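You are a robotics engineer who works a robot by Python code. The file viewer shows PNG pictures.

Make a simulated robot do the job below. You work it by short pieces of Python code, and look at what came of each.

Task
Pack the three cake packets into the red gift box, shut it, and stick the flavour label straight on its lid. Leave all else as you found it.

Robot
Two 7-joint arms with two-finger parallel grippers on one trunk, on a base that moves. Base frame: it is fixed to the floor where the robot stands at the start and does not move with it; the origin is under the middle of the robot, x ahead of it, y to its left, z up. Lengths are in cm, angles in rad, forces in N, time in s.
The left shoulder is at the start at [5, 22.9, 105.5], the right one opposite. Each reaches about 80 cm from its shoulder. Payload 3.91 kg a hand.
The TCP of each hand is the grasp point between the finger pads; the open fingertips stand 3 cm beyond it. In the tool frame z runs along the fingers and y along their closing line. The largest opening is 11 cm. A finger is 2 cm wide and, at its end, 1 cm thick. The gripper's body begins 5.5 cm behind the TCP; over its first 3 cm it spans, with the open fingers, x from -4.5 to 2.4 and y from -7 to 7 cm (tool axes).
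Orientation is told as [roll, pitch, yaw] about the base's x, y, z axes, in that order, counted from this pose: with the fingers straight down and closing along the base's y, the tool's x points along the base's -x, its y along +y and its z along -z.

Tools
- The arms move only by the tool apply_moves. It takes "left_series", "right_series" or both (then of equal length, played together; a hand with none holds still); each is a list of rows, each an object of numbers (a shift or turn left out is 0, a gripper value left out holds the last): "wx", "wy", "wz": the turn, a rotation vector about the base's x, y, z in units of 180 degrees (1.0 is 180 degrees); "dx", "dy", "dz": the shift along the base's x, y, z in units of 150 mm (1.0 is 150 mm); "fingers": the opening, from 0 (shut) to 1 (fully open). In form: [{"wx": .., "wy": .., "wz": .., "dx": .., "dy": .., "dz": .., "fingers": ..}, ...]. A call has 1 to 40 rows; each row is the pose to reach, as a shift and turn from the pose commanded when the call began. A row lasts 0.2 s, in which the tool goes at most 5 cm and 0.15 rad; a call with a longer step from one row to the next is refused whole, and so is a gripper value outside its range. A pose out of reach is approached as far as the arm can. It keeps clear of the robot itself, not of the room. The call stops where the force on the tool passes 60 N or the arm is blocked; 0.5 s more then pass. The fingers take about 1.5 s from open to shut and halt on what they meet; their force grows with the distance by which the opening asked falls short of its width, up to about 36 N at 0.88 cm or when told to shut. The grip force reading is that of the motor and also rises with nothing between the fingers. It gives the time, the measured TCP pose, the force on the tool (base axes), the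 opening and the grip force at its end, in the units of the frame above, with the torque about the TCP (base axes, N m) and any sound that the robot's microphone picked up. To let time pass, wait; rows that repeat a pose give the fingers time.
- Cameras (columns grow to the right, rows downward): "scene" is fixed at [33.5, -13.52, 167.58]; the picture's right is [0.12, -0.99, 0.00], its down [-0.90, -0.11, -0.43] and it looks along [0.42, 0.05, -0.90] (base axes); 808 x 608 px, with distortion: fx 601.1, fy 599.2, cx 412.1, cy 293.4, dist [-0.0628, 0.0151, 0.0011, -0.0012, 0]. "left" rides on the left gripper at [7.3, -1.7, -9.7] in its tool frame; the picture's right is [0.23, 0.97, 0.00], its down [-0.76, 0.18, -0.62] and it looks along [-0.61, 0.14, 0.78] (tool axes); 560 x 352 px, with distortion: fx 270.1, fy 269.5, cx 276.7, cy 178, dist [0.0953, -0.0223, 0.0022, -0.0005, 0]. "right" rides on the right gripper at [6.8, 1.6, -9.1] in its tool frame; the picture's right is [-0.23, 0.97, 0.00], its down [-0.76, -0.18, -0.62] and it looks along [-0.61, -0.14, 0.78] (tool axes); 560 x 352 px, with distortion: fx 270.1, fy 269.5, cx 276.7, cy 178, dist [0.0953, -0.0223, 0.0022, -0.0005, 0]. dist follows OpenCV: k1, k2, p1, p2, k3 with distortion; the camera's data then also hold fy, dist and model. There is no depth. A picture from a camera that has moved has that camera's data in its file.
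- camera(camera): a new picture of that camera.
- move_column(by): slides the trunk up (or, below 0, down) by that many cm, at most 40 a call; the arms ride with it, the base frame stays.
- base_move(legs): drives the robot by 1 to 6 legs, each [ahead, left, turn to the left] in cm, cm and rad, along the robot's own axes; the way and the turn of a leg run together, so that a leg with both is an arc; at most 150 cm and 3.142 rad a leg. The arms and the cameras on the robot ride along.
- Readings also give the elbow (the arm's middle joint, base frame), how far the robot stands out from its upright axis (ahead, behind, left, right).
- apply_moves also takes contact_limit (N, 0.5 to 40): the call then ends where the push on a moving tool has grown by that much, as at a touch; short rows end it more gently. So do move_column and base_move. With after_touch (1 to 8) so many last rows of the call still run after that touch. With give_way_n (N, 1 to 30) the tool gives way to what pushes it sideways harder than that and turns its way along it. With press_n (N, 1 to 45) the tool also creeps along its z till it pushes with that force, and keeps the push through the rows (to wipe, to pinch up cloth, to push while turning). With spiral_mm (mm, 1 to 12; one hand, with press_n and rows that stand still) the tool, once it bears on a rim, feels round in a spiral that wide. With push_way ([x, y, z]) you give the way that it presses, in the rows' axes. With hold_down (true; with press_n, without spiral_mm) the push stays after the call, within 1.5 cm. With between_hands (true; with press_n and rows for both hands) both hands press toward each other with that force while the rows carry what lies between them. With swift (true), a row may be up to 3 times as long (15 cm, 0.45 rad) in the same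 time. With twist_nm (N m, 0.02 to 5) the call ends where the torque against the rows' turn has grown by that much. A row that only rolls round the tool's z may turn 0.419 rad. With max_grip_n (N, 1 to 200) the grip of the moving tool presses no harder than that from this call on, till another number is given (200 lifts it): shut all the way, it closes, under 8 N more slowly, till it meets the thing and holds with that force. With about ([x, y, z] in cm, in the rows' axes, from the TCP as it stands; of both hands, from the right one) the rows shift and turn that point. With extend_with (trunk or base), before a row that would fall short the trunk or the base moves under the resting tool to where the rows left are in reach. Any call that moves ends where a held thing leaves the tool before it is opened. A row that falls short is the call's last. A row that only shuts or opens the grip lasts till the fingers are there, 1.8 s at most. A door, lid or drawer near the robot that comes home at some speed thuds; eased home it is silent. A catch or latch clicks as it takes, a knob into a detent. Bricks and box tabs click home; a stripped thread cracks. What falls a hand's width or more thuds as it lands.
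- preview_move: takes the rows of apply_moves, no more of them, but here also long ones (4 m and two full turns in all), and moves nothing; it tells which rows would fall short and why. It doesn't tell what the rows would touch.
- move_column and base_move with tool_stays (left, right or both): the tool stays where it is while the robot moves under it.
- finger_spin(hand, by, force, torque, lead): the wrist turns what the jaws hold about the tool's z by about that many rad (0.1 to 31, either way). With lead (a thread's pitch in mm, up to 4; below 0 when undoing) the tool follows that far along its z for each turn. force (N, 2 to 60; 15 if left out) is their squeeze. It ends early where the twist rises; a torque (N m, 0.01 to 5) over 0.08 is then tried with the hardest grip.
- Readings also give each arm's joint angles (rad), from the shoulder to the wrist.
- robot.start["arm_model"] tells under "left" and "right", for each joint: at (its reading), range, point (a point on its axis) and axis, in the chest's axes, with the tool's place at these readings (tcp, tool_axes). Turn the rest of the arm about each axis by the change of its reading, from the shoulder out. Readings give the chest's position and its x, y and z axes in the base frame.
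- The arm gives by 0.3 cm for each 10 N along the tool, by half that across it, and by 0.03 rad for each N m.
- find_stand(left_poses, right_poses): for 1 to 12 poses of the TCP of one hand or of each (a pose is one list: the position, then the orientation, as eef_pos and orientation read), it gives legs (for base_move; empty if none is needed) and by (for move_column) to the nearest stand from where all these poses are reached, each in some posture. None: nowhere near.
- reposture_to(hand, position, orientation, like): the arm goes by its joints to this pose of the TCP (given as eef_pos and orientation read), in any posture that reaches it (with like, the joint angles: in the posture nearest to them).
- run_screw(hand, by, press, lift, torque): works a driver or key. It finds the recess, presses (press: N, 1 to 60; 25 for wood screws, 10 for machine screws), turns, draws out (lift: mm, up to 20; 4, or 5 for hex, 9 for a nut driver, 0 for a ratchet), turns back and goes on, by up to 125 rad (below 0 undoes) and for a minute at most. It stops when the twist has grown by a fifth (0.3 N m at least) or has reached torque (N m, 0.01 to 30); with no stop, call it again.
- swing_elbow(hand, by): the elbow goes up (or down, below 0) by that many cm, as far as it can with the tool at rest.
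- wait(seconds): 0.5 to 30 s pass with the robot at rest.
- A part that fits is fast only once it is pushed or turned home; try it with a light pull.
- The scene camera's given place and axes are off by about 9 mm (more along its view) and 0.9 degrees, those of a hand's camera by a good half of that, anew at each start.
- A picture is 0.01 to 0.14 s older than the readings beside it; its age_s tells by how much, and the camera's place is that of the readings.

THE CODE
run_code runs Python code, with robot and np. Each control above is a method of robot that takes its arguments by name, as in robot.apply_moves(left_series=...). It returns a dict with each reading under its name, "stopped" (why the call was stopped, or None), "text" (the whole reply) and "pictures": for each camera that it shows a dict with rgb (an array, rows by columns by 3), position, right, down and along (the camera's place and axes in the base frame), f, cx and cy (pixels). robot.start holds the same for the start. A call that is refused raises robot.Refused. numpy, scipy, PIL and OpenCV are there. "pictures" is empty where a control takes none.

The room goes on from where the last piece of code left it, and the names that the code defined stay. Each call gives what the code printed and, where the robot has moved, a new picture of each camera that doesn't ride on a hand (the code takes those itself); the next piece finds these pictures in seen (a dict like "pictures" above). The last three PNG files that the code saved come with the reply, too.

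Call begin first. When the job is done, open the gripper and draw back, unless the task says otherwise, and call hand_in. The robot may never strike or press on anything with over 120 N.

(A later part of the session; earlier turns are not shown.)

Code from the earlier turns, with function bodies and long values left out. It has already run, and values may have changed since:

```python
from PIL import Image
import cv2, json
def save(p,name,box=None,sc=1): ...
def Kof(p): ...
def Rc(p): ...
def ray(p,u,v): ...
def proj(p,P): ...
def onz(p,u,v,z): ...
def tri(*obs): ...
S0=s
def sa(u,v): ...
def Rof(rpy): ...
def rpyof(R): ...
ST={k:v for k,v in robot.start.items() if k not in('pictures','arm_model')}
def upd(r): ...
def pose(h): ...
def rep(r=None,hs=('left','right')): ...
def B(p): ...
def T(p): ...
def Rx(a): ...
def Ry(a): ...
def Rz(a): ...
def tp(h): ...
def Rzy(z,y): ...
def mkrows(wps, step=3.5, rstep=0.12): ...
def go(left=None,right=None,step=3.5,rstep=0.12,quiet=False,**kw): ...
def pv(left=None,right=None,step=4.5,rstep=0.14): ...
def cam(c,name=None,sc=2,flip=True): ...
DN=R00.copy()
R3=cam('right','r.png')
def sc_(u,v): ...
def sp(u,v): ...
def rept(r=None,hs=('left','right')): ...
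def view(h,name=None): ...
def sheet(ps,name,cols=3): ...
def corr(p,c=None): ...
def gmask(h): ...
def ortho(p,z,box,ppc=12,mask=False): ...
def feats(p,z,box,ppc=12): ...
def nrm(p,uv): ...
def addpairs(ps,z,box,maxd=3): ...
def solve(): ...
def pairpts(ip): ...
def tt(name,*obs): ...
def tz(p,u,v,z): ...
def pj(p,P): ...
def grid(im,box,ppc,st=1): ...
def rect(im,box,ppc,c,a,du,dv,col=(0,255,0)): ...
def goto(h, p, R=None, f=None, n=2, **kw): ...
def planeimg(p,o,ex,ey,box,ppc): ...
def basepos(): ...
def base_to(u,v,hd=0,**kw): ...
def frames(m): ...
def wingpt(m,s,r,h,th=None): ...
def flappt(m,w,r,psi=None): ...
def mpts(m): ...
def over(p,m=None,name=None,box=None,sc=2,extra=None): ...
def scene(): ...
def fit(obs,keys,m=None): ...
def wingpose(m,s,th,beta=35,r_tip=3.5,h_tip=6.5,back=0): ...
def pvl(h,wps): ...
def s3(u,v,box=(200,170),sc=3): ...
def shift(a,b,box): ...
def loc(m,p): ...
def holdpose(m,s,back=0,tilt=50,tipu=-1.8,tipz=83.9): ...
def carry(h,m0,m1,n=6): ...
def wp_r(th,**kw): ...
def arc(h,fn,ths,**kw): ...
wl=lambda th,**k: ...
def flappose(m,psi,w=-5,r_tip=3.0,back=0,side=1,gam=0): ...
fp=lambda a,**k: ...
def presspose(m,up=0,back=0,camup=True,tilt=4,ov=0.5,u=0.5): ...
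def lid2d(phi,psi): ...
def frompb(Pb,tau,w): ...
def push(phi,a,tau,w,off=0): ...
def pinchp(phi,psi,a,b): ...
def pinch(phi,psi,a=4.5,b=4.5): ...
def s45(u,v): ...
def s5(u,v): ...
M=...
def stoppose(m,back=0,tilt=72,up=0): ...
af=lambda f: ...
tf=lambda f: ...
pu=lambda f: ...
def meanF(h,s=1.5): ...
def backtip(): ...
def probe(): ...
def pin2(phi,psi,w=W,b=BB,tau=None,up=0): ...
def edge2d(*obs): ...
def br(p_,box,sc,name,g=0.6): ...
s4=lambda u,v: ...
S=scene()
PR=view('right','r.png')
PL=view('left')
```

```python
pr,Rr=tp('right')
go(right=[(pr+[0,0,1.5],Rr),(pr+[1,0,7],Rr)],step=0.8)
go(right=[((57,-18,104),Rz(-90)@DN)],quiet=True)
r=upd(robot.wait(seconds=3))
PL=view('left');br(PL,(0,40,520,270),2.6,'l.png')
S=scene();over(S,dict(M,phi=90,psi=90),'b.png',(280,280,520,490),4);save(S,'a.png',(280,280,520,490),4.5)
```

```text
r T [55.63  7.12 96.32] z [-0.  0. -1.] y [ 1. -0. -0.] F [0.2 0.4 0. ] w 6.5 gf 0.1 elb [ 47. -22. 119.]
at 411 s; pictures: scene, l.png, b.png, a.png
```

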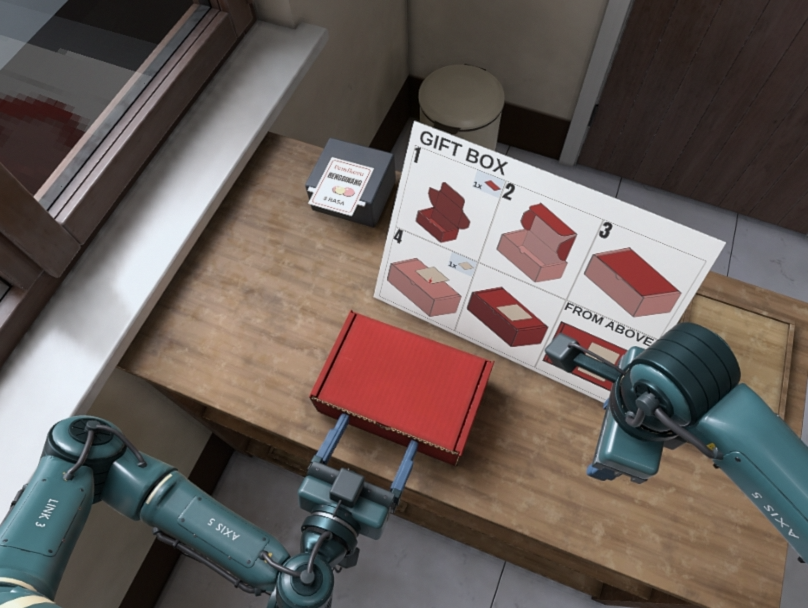

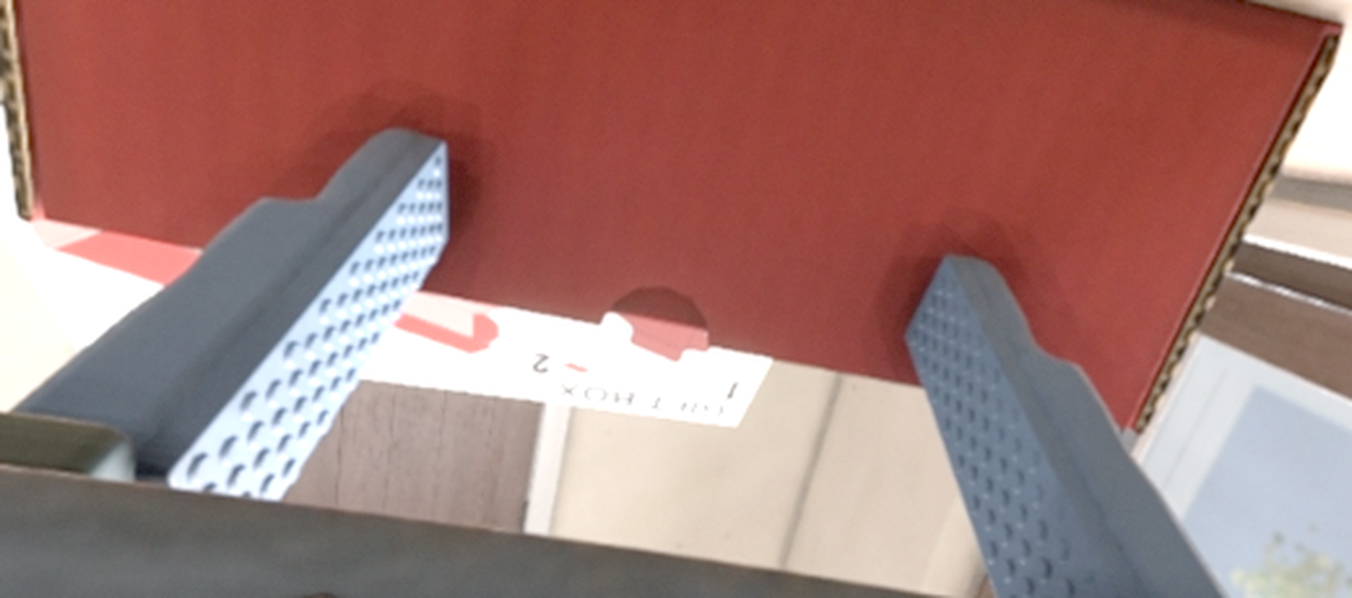

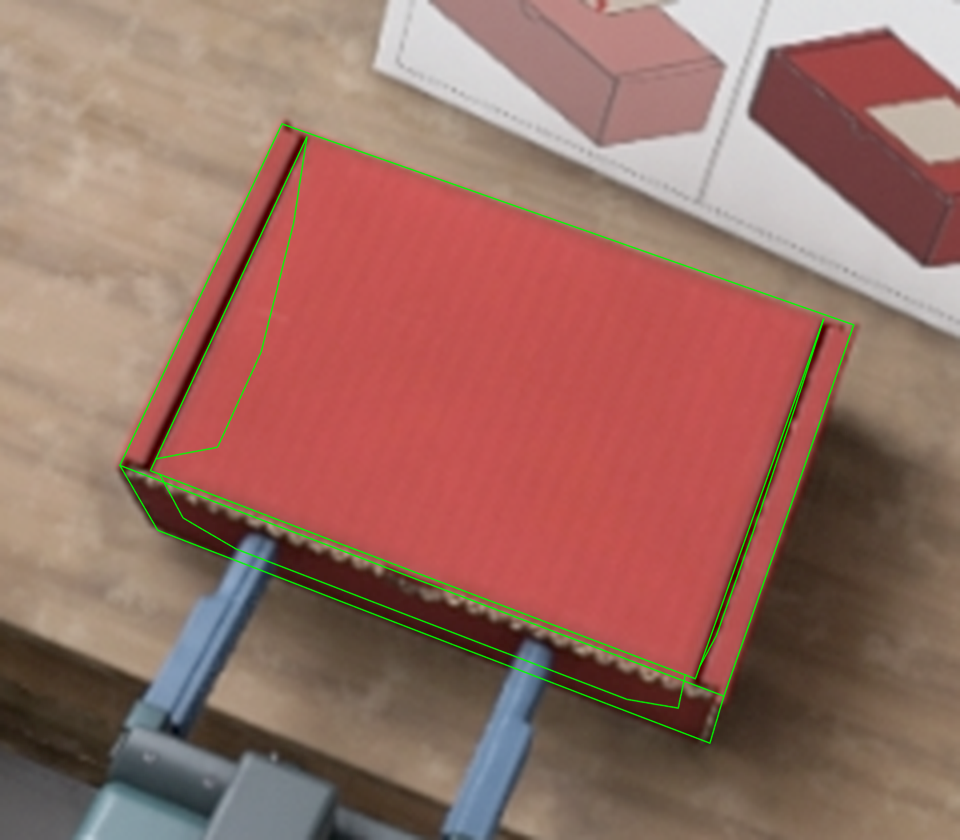

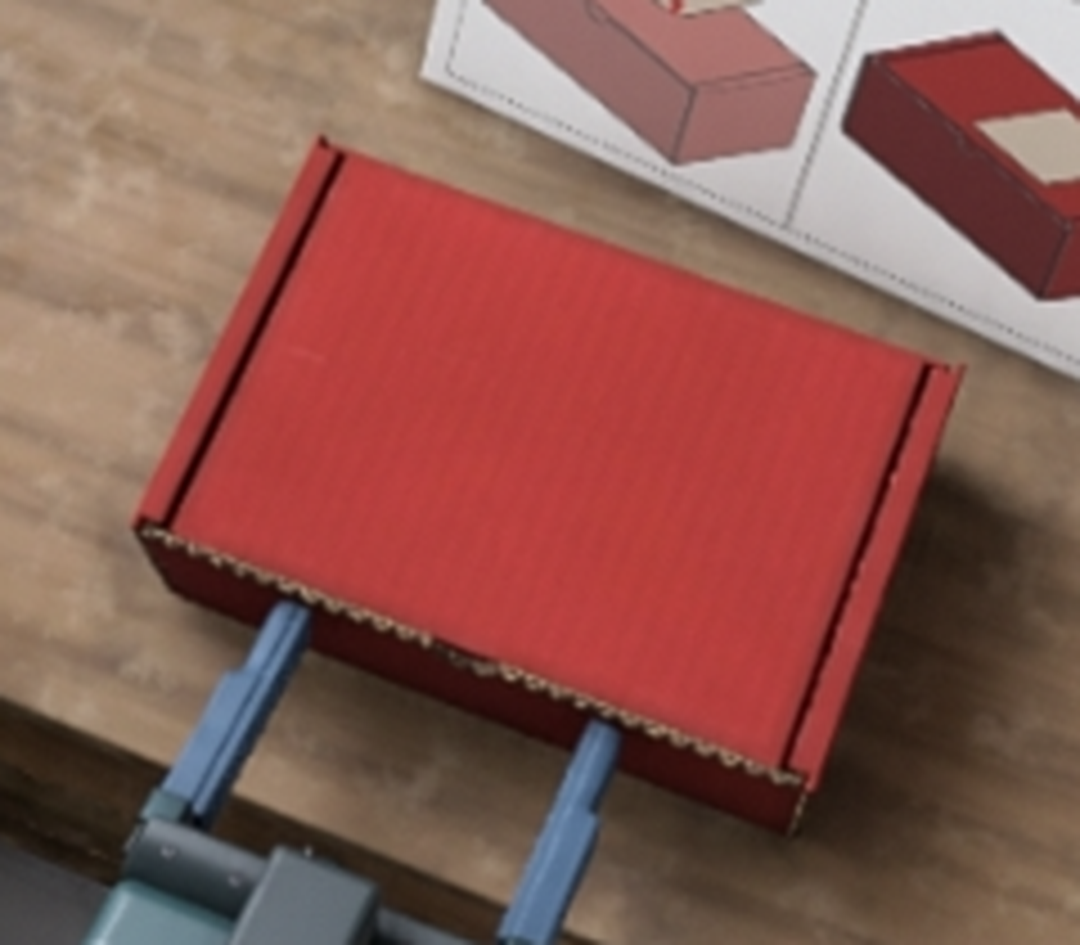

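```python
M.update(phi=92.5,psi=88,u=59.95,v=6.85)
pl,Rl=tp('left')
go(left=[(pl+[-1.2,0,0],Rl),(pl+[-1.2,0,6],Rl),((54,14,96),Ry(-50)@DN),((60,29,98),Ry(-30)@DN)],step=2.5)
go(right=[((60,-14,100),Rz(-45)@DN,11),((62,-16,97),Ry(-12)@DN)])
PS=view('right','r.png')
PD1=view('left','l.png')
```

```text
l T [60.04 29.14 98.17] z [ 0.5  -0.   -0.87] y [ 0.  1. -0.] F [-0.3  0.2  0.2] w 9.02 gf 0.0 elb [ 30.  51. 110.]
r T [ 61.72 -15.91  96.89] z [ 0.21  0.   -0.98] y [-0.  1.  0.] F [0.3 0.4 0. ] w 10.99 gf 0.1 elb [ 41. -41. 118.]
at 418 s; pictures: scene, r.png, l.png
```

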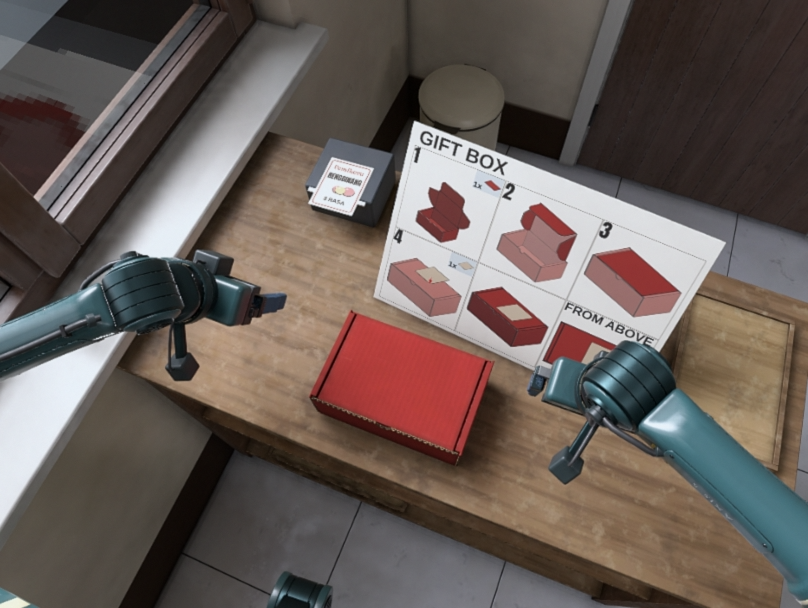

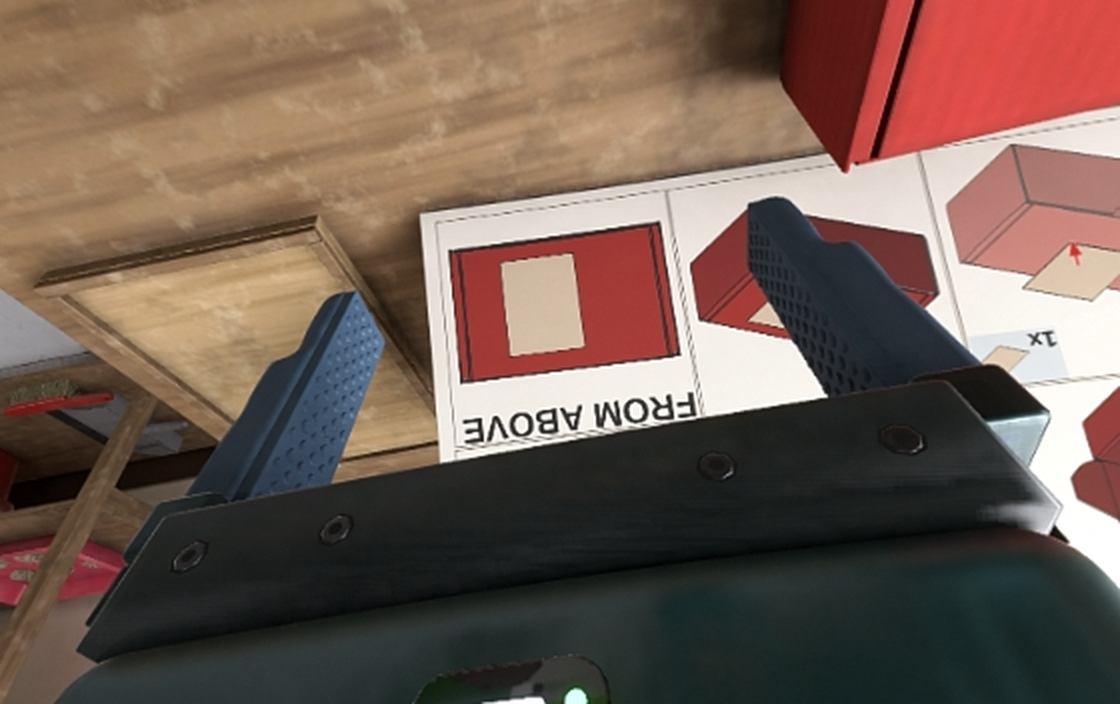

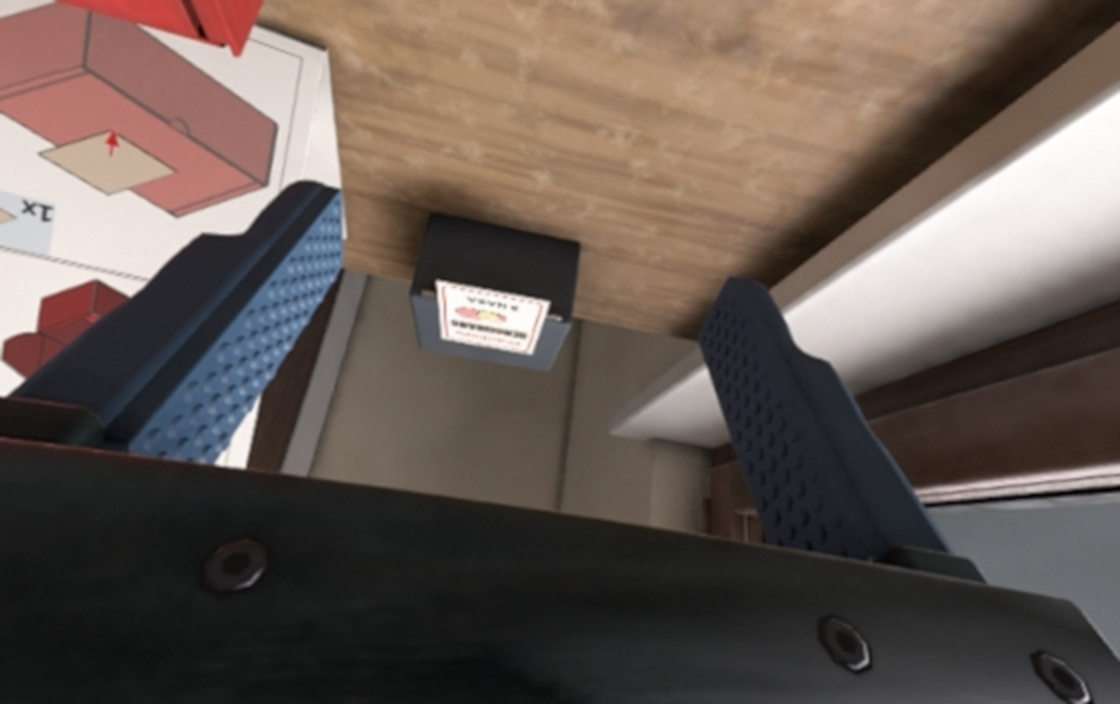

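```python
def rectify(p,corners,ppc=40):
    src=nrm(p,corners)[:,:2].astype(np.float32)
    dst=np.float32([[-10.85,-6.85],[10.85,-6.85],[10.85,6.85],[-10.85,6.85]])
    Hm=cv2.getPerspectiveTransform(dst,src)
    xx,yy=np.meshgrid(np.arange(-13,13,1/ppc),np.arange(9,-9,-1/ppc))
    q=np.stack([xx,yy,np.ones_like(xx)],-1).reshape(-1,3)@Hm.T;q/=q[:,2:]
    uv=cv2.projectPoints(q,np.zeros(3),np.zeros(3),Kof(p),np.array(p['dist'],float))[0].reshape(xx.shape+(2,)).astype(np.float32)
    im=cv2.remap(p['rgb'],uv[...,0],uv[...,1],cv2.INTER_CUBIC)
    lab=(im[...,1]>150)&(abs(xx)<9)&(abs(yy)<6.3)
    red=(im[...,1]<130)&(abs(xx)<11.6)&(abs(yy)<7.5)
    def ext(m):
        cx=m.sum(0)>0.5*m.sum(0).max();cy=m.sum(1)>0.5*m.sum(1).max();return xx[0][cx].min(),xx[0][cx].max(),yy[:,0][cy].min(),yy[:,0][cy].max()
    print('label',np.round(ext(lab),2),'box',np.round(ext(red|lab),2));return im
im=rectify(PS,np.array([(660,223),(449,251),(461,383),(680,354)])/2-0.25)
Image.fromarray(im).save('a.png')
rectify(R3,np.array([(1046,-6),(821,31),(846,157),(1090,118)])/2-0.25)
go(left=[((70,28,96),Ry(-22)@DN,11)])
PD2=view('left','l.png')
```

```text
label [-1.55  5.75 -4.9   4.77] box [-10.85  10.93  -7.03   6.92]
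label [-1.7   5.78 -4.93  4.77] box [-11.37  10.95  -7.2    6.82]
l T [70.06 28.09 96.02] z [ 0.38  0.01 -0.93] y [-0.    1.    0.01] F [0.9 0.2 0.6] w 11.01 gf 0.1 elb [ 38.  44. 109.]
at 419 s; pictures: scene, a.png, l.png
```

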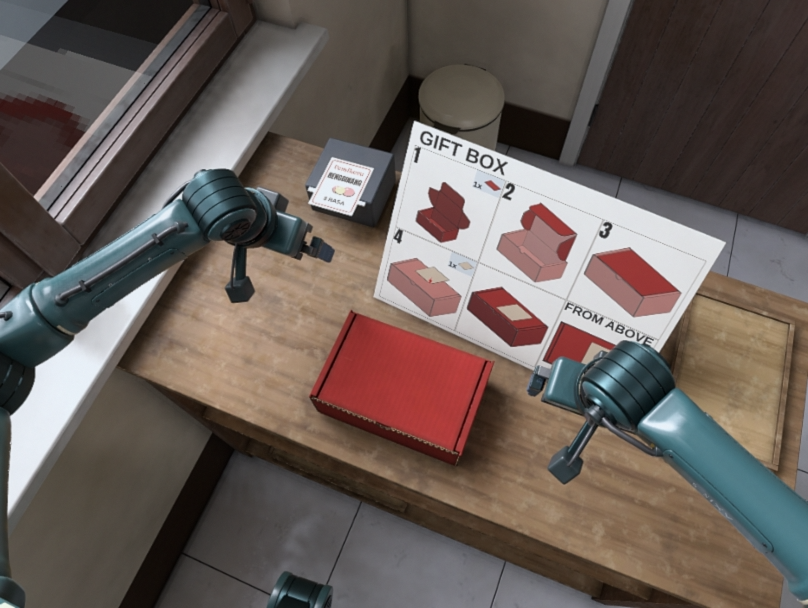

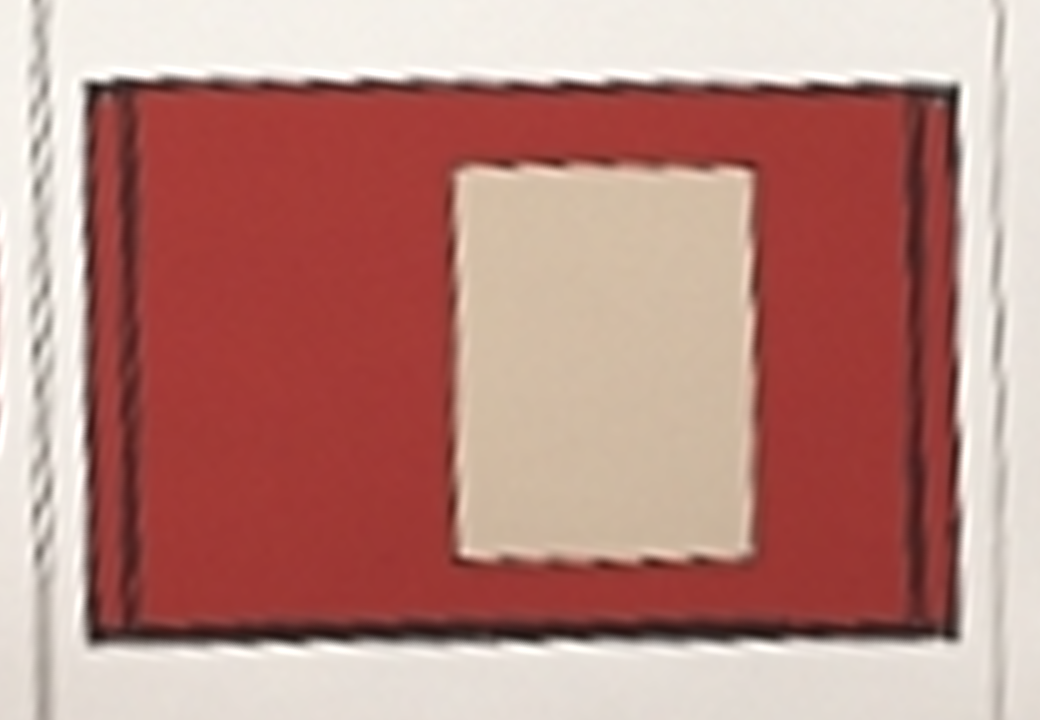

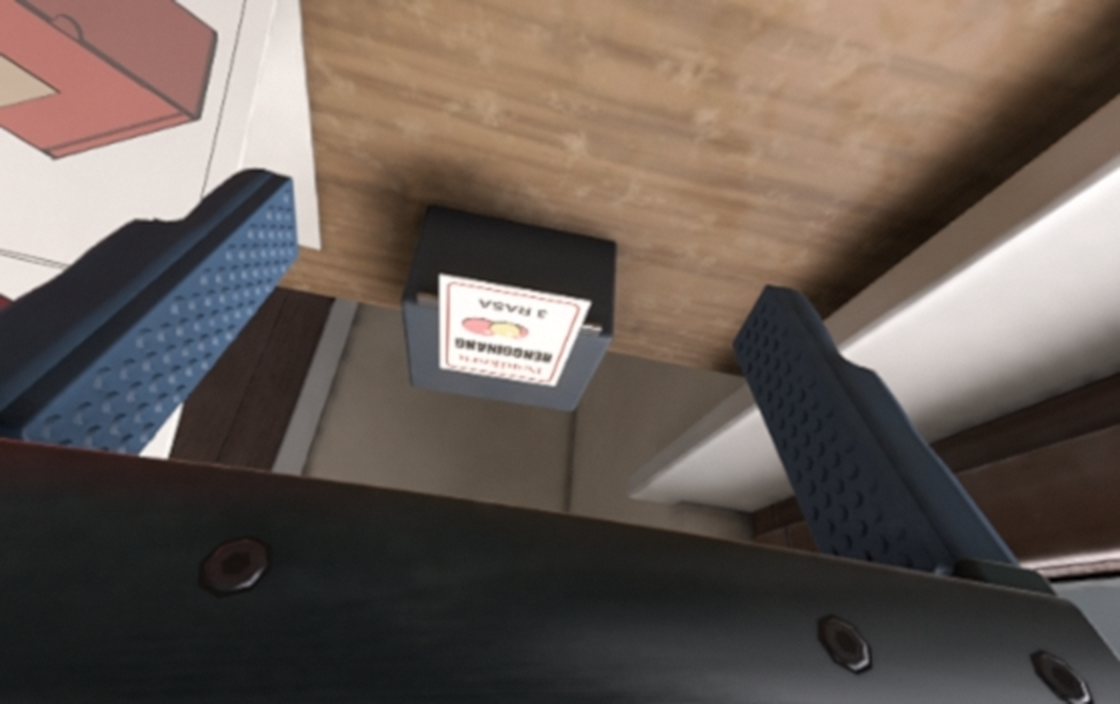

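```python
def sb(u,v): return (290+(u+.5)/8-.5,125+(v+.5)/8-.5)
def h2(u,v): return ((u+.5)/2-.5,(v+.5)/2-.5)
LB={}
LB['NL']=tt('label near L',(S0,*sb(143,627)),(PD2,*h2(591,301)),(PD1,*h2(551,301)))
LB['NR']=tt('label near R',(S0,*sb(497,729)),(PD2,*h2(439,274)),(PD1,*h2(435,279)))
LB['FL']=tt('label far L',(S0,*sb(335,256)),(PD2,*h2(555,386)),(PD1,*h2(532,354)))
LB['FR']=tt('label far R',(S0,*sb(673,346)),(PD2,*h2(440,369)),(PD1,*h2(441,340)))
tt('disp top NL',(S0,*sb(123,480)),(PD2,*h2(612,337)),(PD1,*h2(572,322)))
tt('disp top NR',(S0,*sb(645,625)),(PD2,*h2(402,301)),(PD1,*h2(410,294)))
tt('disp top FL',(S0,*sb(320,104)),(PD2,*h2(573,410)),(PD1,*h2(550,371)))
tt('disp bot NR',(S0,*sb(680,818)),(PD2,*h2(428,206)),(PD1,*h2(431,212)))
tt('bar L',(S0,*sb(140,522)),(PD2,*h2(601,327)))
tt('bar R',(S0,*sb(598,650)),(PD2,*h2(417,293)))
print(np.linalg.norm(LB['NL']-LB['NR']),np.linalg.norm(LB['NL']-LB['FL']),LB['FL']-LB['NL'],LB['FR']-LB['NR'],LB['NL']-LB['NR'])
save(PD2,'a.png',(185,90,325,215),7)
```

```text
label near L [82.42 32.17 85.38] [0.04, 0.14, 0.1]
label near R [82.63 24.44 85.42] [0.03, 0.13, 0.12]
label far L [92.34 32.47 85.49] [0.02, 0.14, 0.12]
label far R [92.54 24.85 85.62] [0.04, 0.1, 0.07]
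disp top NL [85.84 34.38 85.  ] [0.05, 0.19, 0.14]
disp top NR [85.99 22.62 85.26] [0.11, 0.11, 0.14]
disp top FL [96.21 34.69 85.24] [0.05, 0.14, 0.13]
disp bot NR [86.24 22.58 77.94] [0.05, 0.15, 0.11]
bar L [84.63 33.3  85.5 ] [0.02, 0.02]
bar R [85.11 23.34 85.28] [0.03, 0.03]
7.739450435554216 9.922491919180153 [9.92 0.29 0.11] [9.91 0.41 0.21] [-0.21  7.74 -0.04]
at 419 s; pictures: a.png
```

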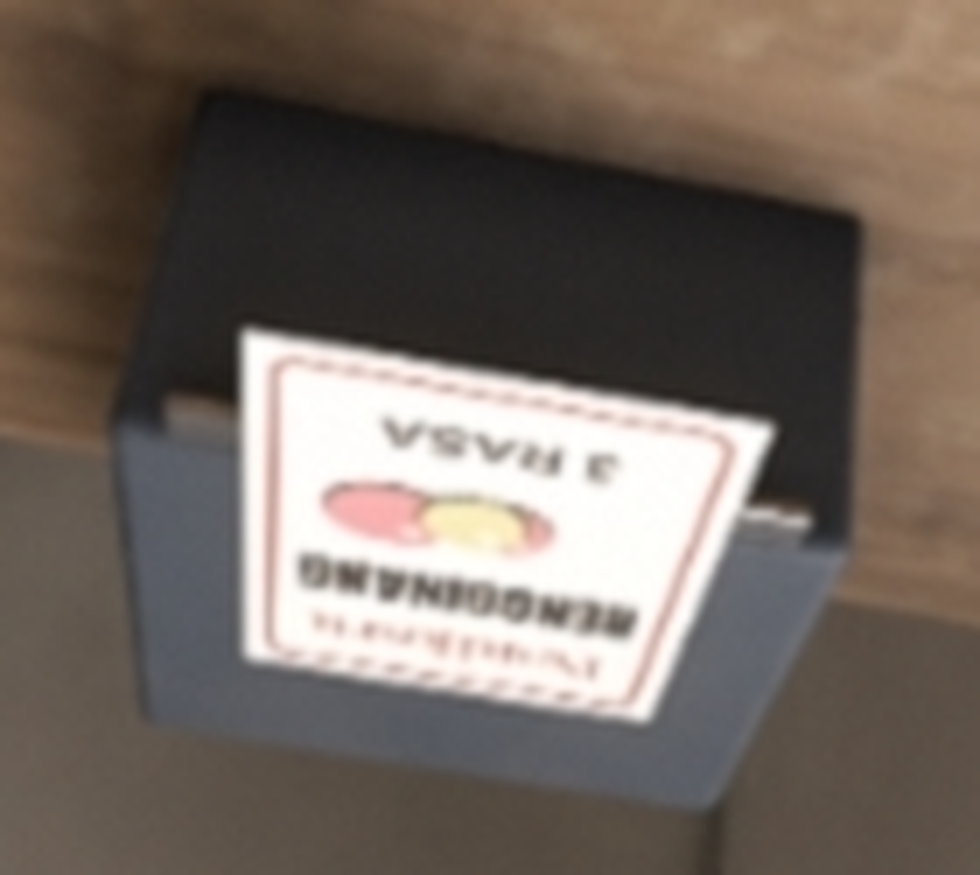

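```python
LYAW=1.8
def labR(yaw,pitch): # tool z ahead, nose down by pitch; camera on the left
    return Rz(yaw)@Ry(pitch)@np.array([[0,1,0],[0,0,1],[1,0,0]],float).T
near=(LB['NL']+LB['NR'])/2;near[2]=85.42
Rg=labR(LYAW,1.5);print(Rg,np.linalg.det(Rg))
OV=1.8
pg=near+(OV-3)*Rg[:,2]
print(ST['left_joint angles'])
wp=[((72,30,95),Rz(-35)@Ry(-35)@DN),(pg+[-6,0.5,6],labR(LYAW,20)),(pg+[-5,0,0.3],Rg),(pg,Rg),(pg+[-4,0,5],Rg),((62,20,94),labR(0,8)),((53.8,4.8,88.2),labR(0,10))]
pvl('left',wp)
```

```text
[[-0.03  0.03  1.  ]
 [ 1.    0.    0.03]
 [ 0.    1.   -0.03]] 1.0
[1.243, 0.784, -1.154, 1.496, 1.093, -1.422, 0.635]
every row is in reach
at 419 s; pictures: scene
```

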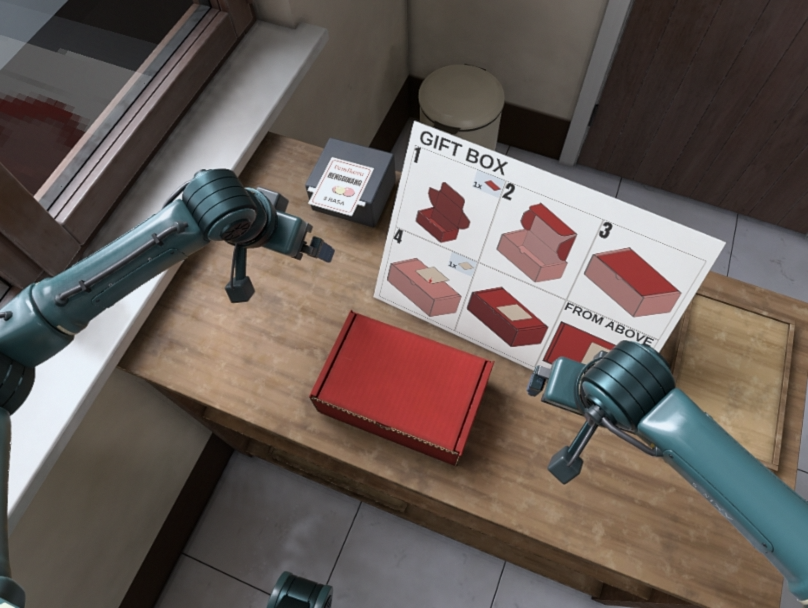

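```python
go(right=[((56,-20,100),DN)],quiet=True)
go(left=[((72,30,95),Rz(-35)@Ry(-35)@DN,2.5),(pg+[-6,0.5,7],labR(LYAW,20)),(pg+[-5,0.3,3.5],labR(LYAW,6))])
print(ST['left_joint angles'])
go(left=[(pg+[-4.5,0,0],Rg)],step=0.7,contact_limit=4)
PD3=view('left','l.png')
S=scene();save(S,'a.png',(130,110,430,410),3.3)
```

```text
l T [76.07 28.59 88.92] z [ 0.99  0.03 -0.1 ] y [0.1  0.01 0.99] F [-0.  -0.2 -1.4] w 2.47 gf 0.0 elb [32. 43. 99.]
[0.724, 0.735, -1.086, 1.424, -0.696, -0.623, 0.232]
l T [76.86 28.17 85.4 ] z [ 1.    0.03 -0.03] y [ 0.03 -0.    1.  ] F [0.4 0.3 0.3] w 2.47 gf 0.1 elb [33. 40. 96.]
at 427 s; pictures: scene, l.png, a.png
```

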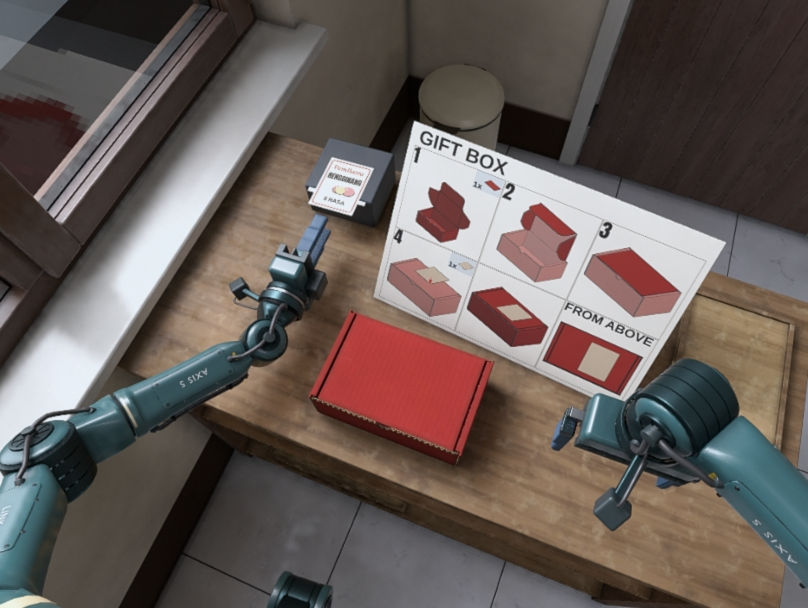

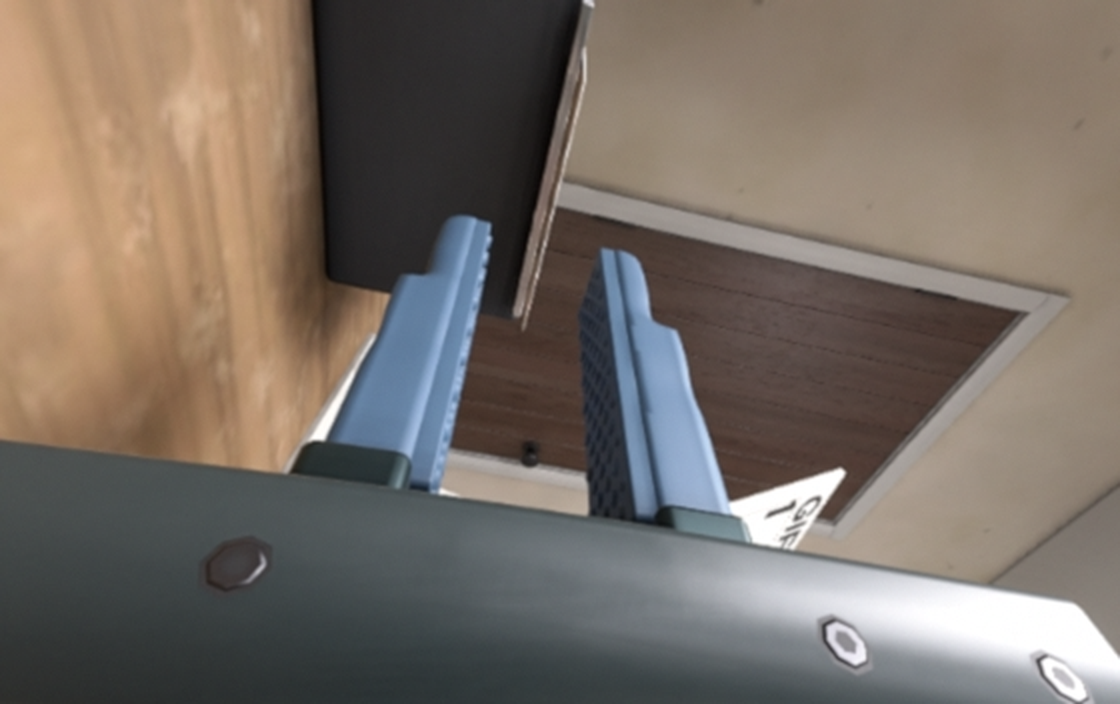

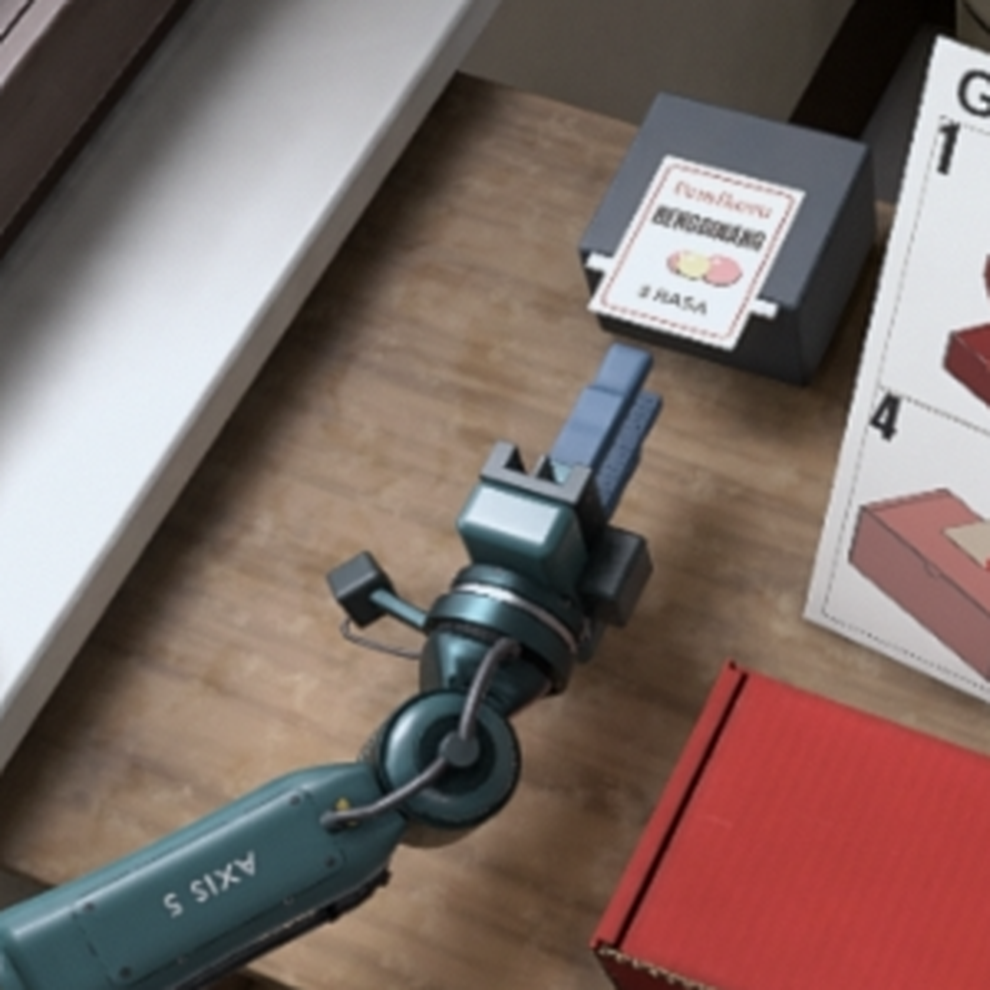

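```python
rept()
print(pg, near, LB, LYAW, OV)
pl=view('left','l.png')
S=scene()
save(S,'s.png')
```

```text
l T [76.86 28.17 85.4 ] z [ 1.    0.03 -0.03] y [ 0.03 -0.    1.  ] F [0.4 0.3 0.3] w 2.47 gf 0.1 elb [33. 40. 96.]
r T [ 56.01 -20.    99.99] z [ 0. -0. -1.] y [-0.  1. -0.] F [-0.3  0.5 -0.1] w 10.99 gf 0.1 elb [ 38. -44. 120.]
[81.32 28.27 85.45] [82.52 28.31 85.42] {'NL': array([82.42, 32.17, 85.38]), 'NR': array([82.63, 24.44, 85.42]), 'FL': array([92.34, 32.47, 85.49]), 'FR': array([92.54, 24.85, 85.62])} 1.8 1.8
at 427 s; pictures: l.png, s.png
```

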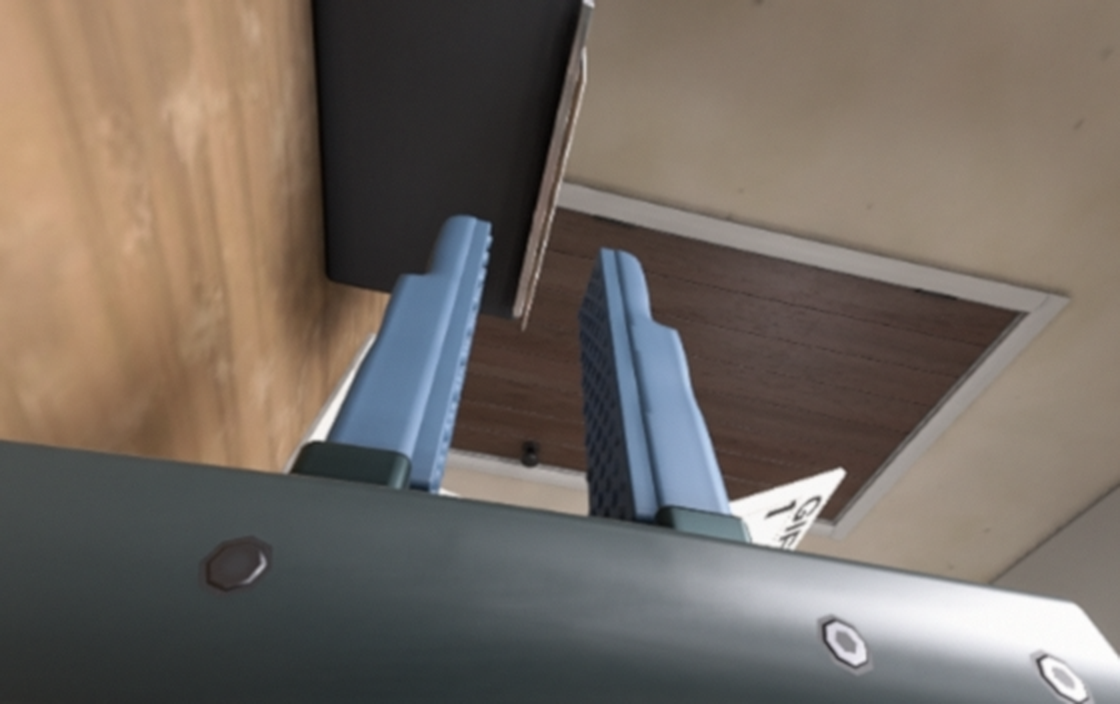

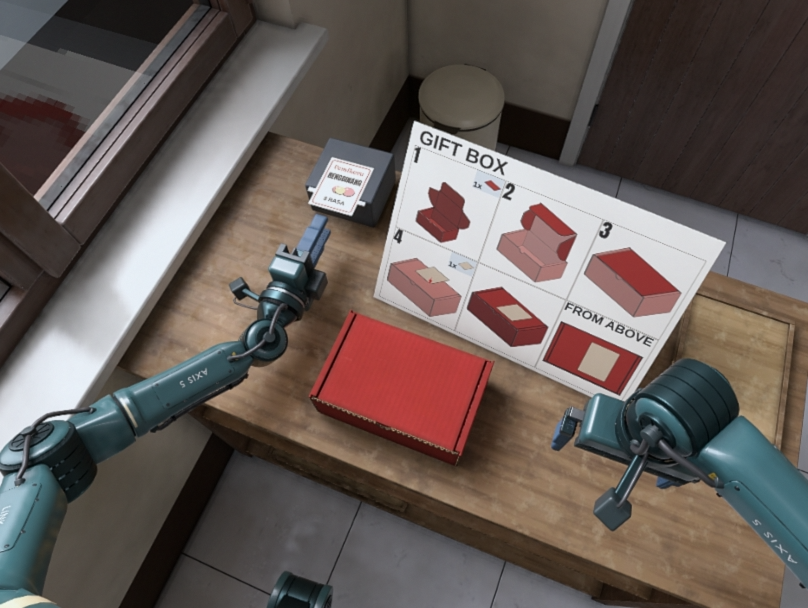

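```python
import inspect
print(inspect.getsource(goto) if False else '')
goto('left',pg,Rg,step=1.0,contact_limit=2.5)
rept()
pl=view('left','l.png')
S=scene()
save(S,'s.png',(270,120,420,300),5)
```

```text
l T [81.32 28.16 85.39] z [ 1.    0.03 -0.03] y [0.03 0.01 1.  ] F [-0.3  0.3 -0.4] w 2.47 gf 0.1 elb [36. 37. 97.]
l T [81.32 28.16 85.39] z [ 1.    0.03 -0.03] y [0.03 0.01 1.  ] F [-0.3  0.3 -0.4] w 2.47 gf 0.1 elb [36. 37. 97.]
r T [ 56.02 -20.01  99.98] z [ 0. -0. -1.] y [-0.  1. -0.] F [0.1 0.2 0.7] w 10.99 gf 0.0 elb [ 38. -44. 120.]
at 429 s; pictures: scene, l.png, s.png
```

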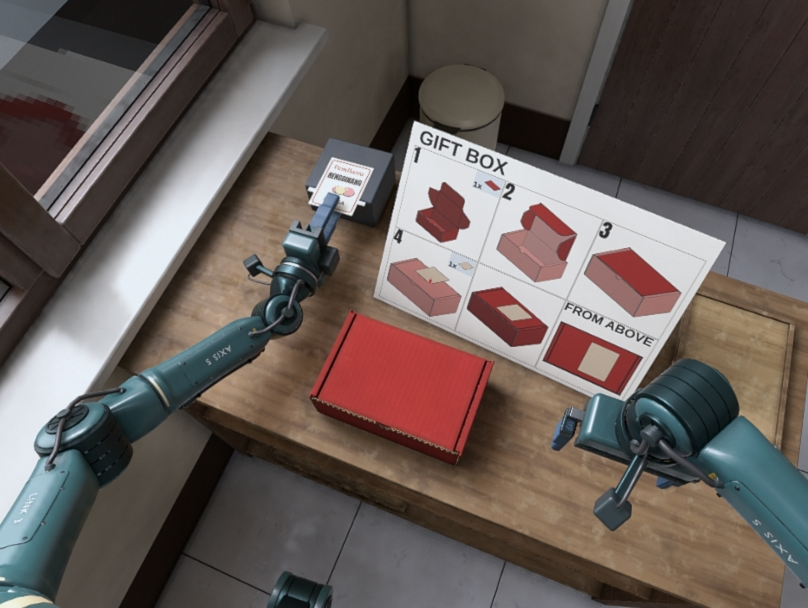

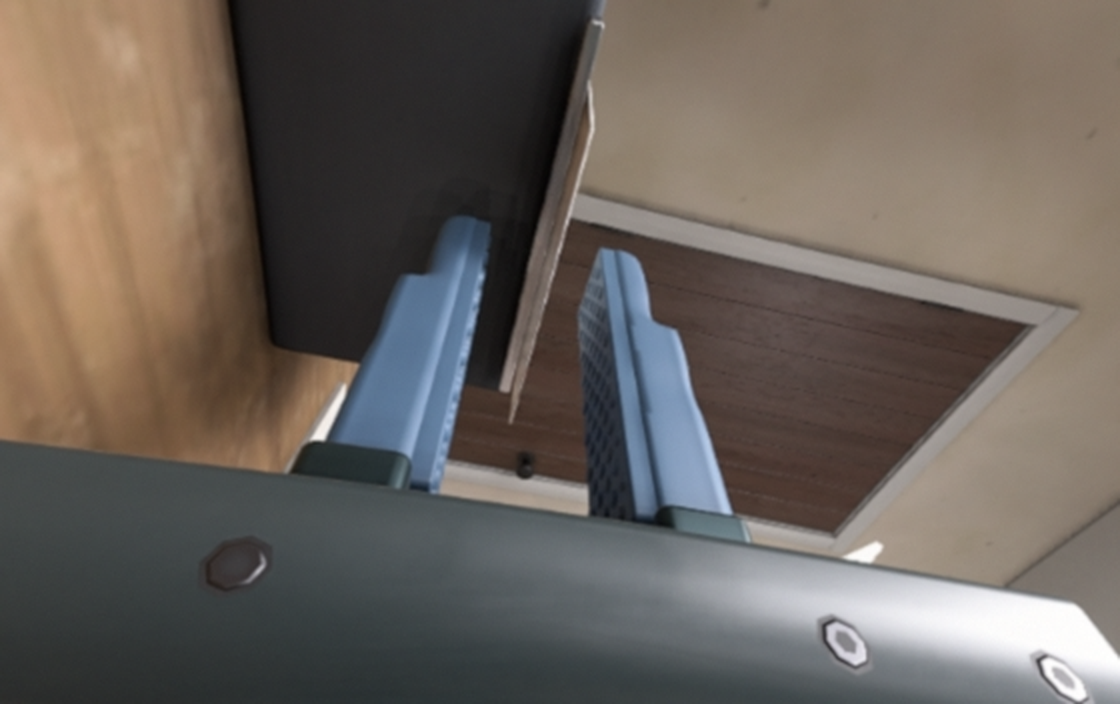

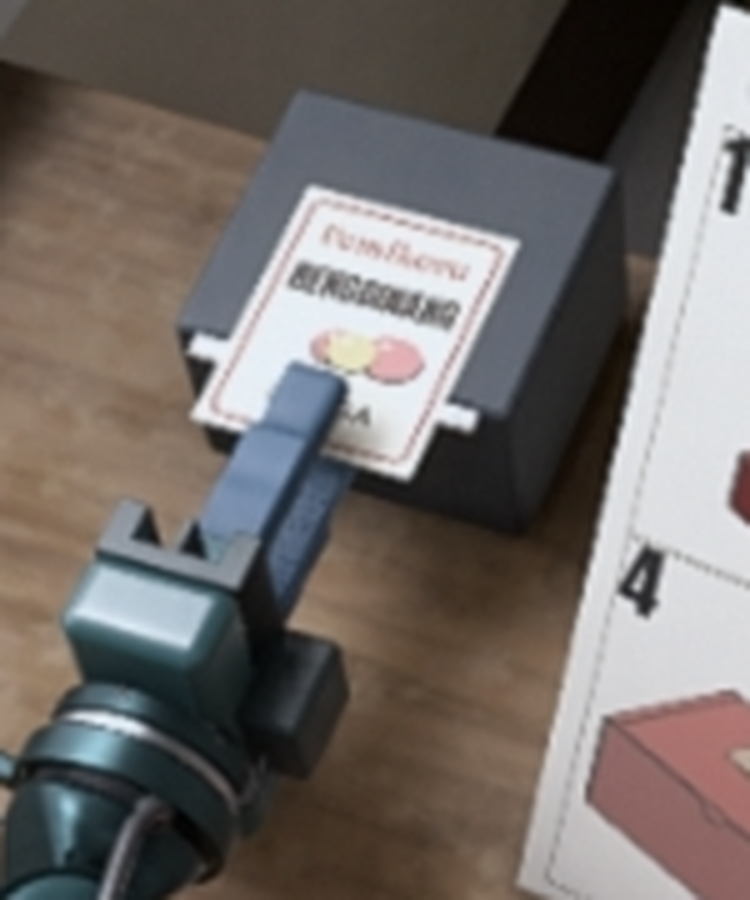

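```python
go(left=[(None,None,1.0)]*3)
pl1=view('left','l1.png')
go(left=[(None,None,0.0)]*5)
print(meanF('left'))
pl=view('left','l.png')
S=scene()
save(S,'s.png',(270,120,420,300),5)
```

```text
l T [81.32 28.16 85.39] z [ 1.    0.03 -0.03] y [0.03 0.01 1.  ] F [ 0.9  0.4 -0.8] w 0.98 gf 0.0 elb [36. 37. 97.]
l T [81.34 28.1  85.58] z [ 1.    0.03 -0.02] y [0.02 0.01 1.  ] F [ 0.3 -0.   3.9] w 0.0 gf 30.6 elb [36. 37. 97.]
[0.43 0.41 3.11]
at 433 s; pictures: scene, l1.png, l.png, s.png
```

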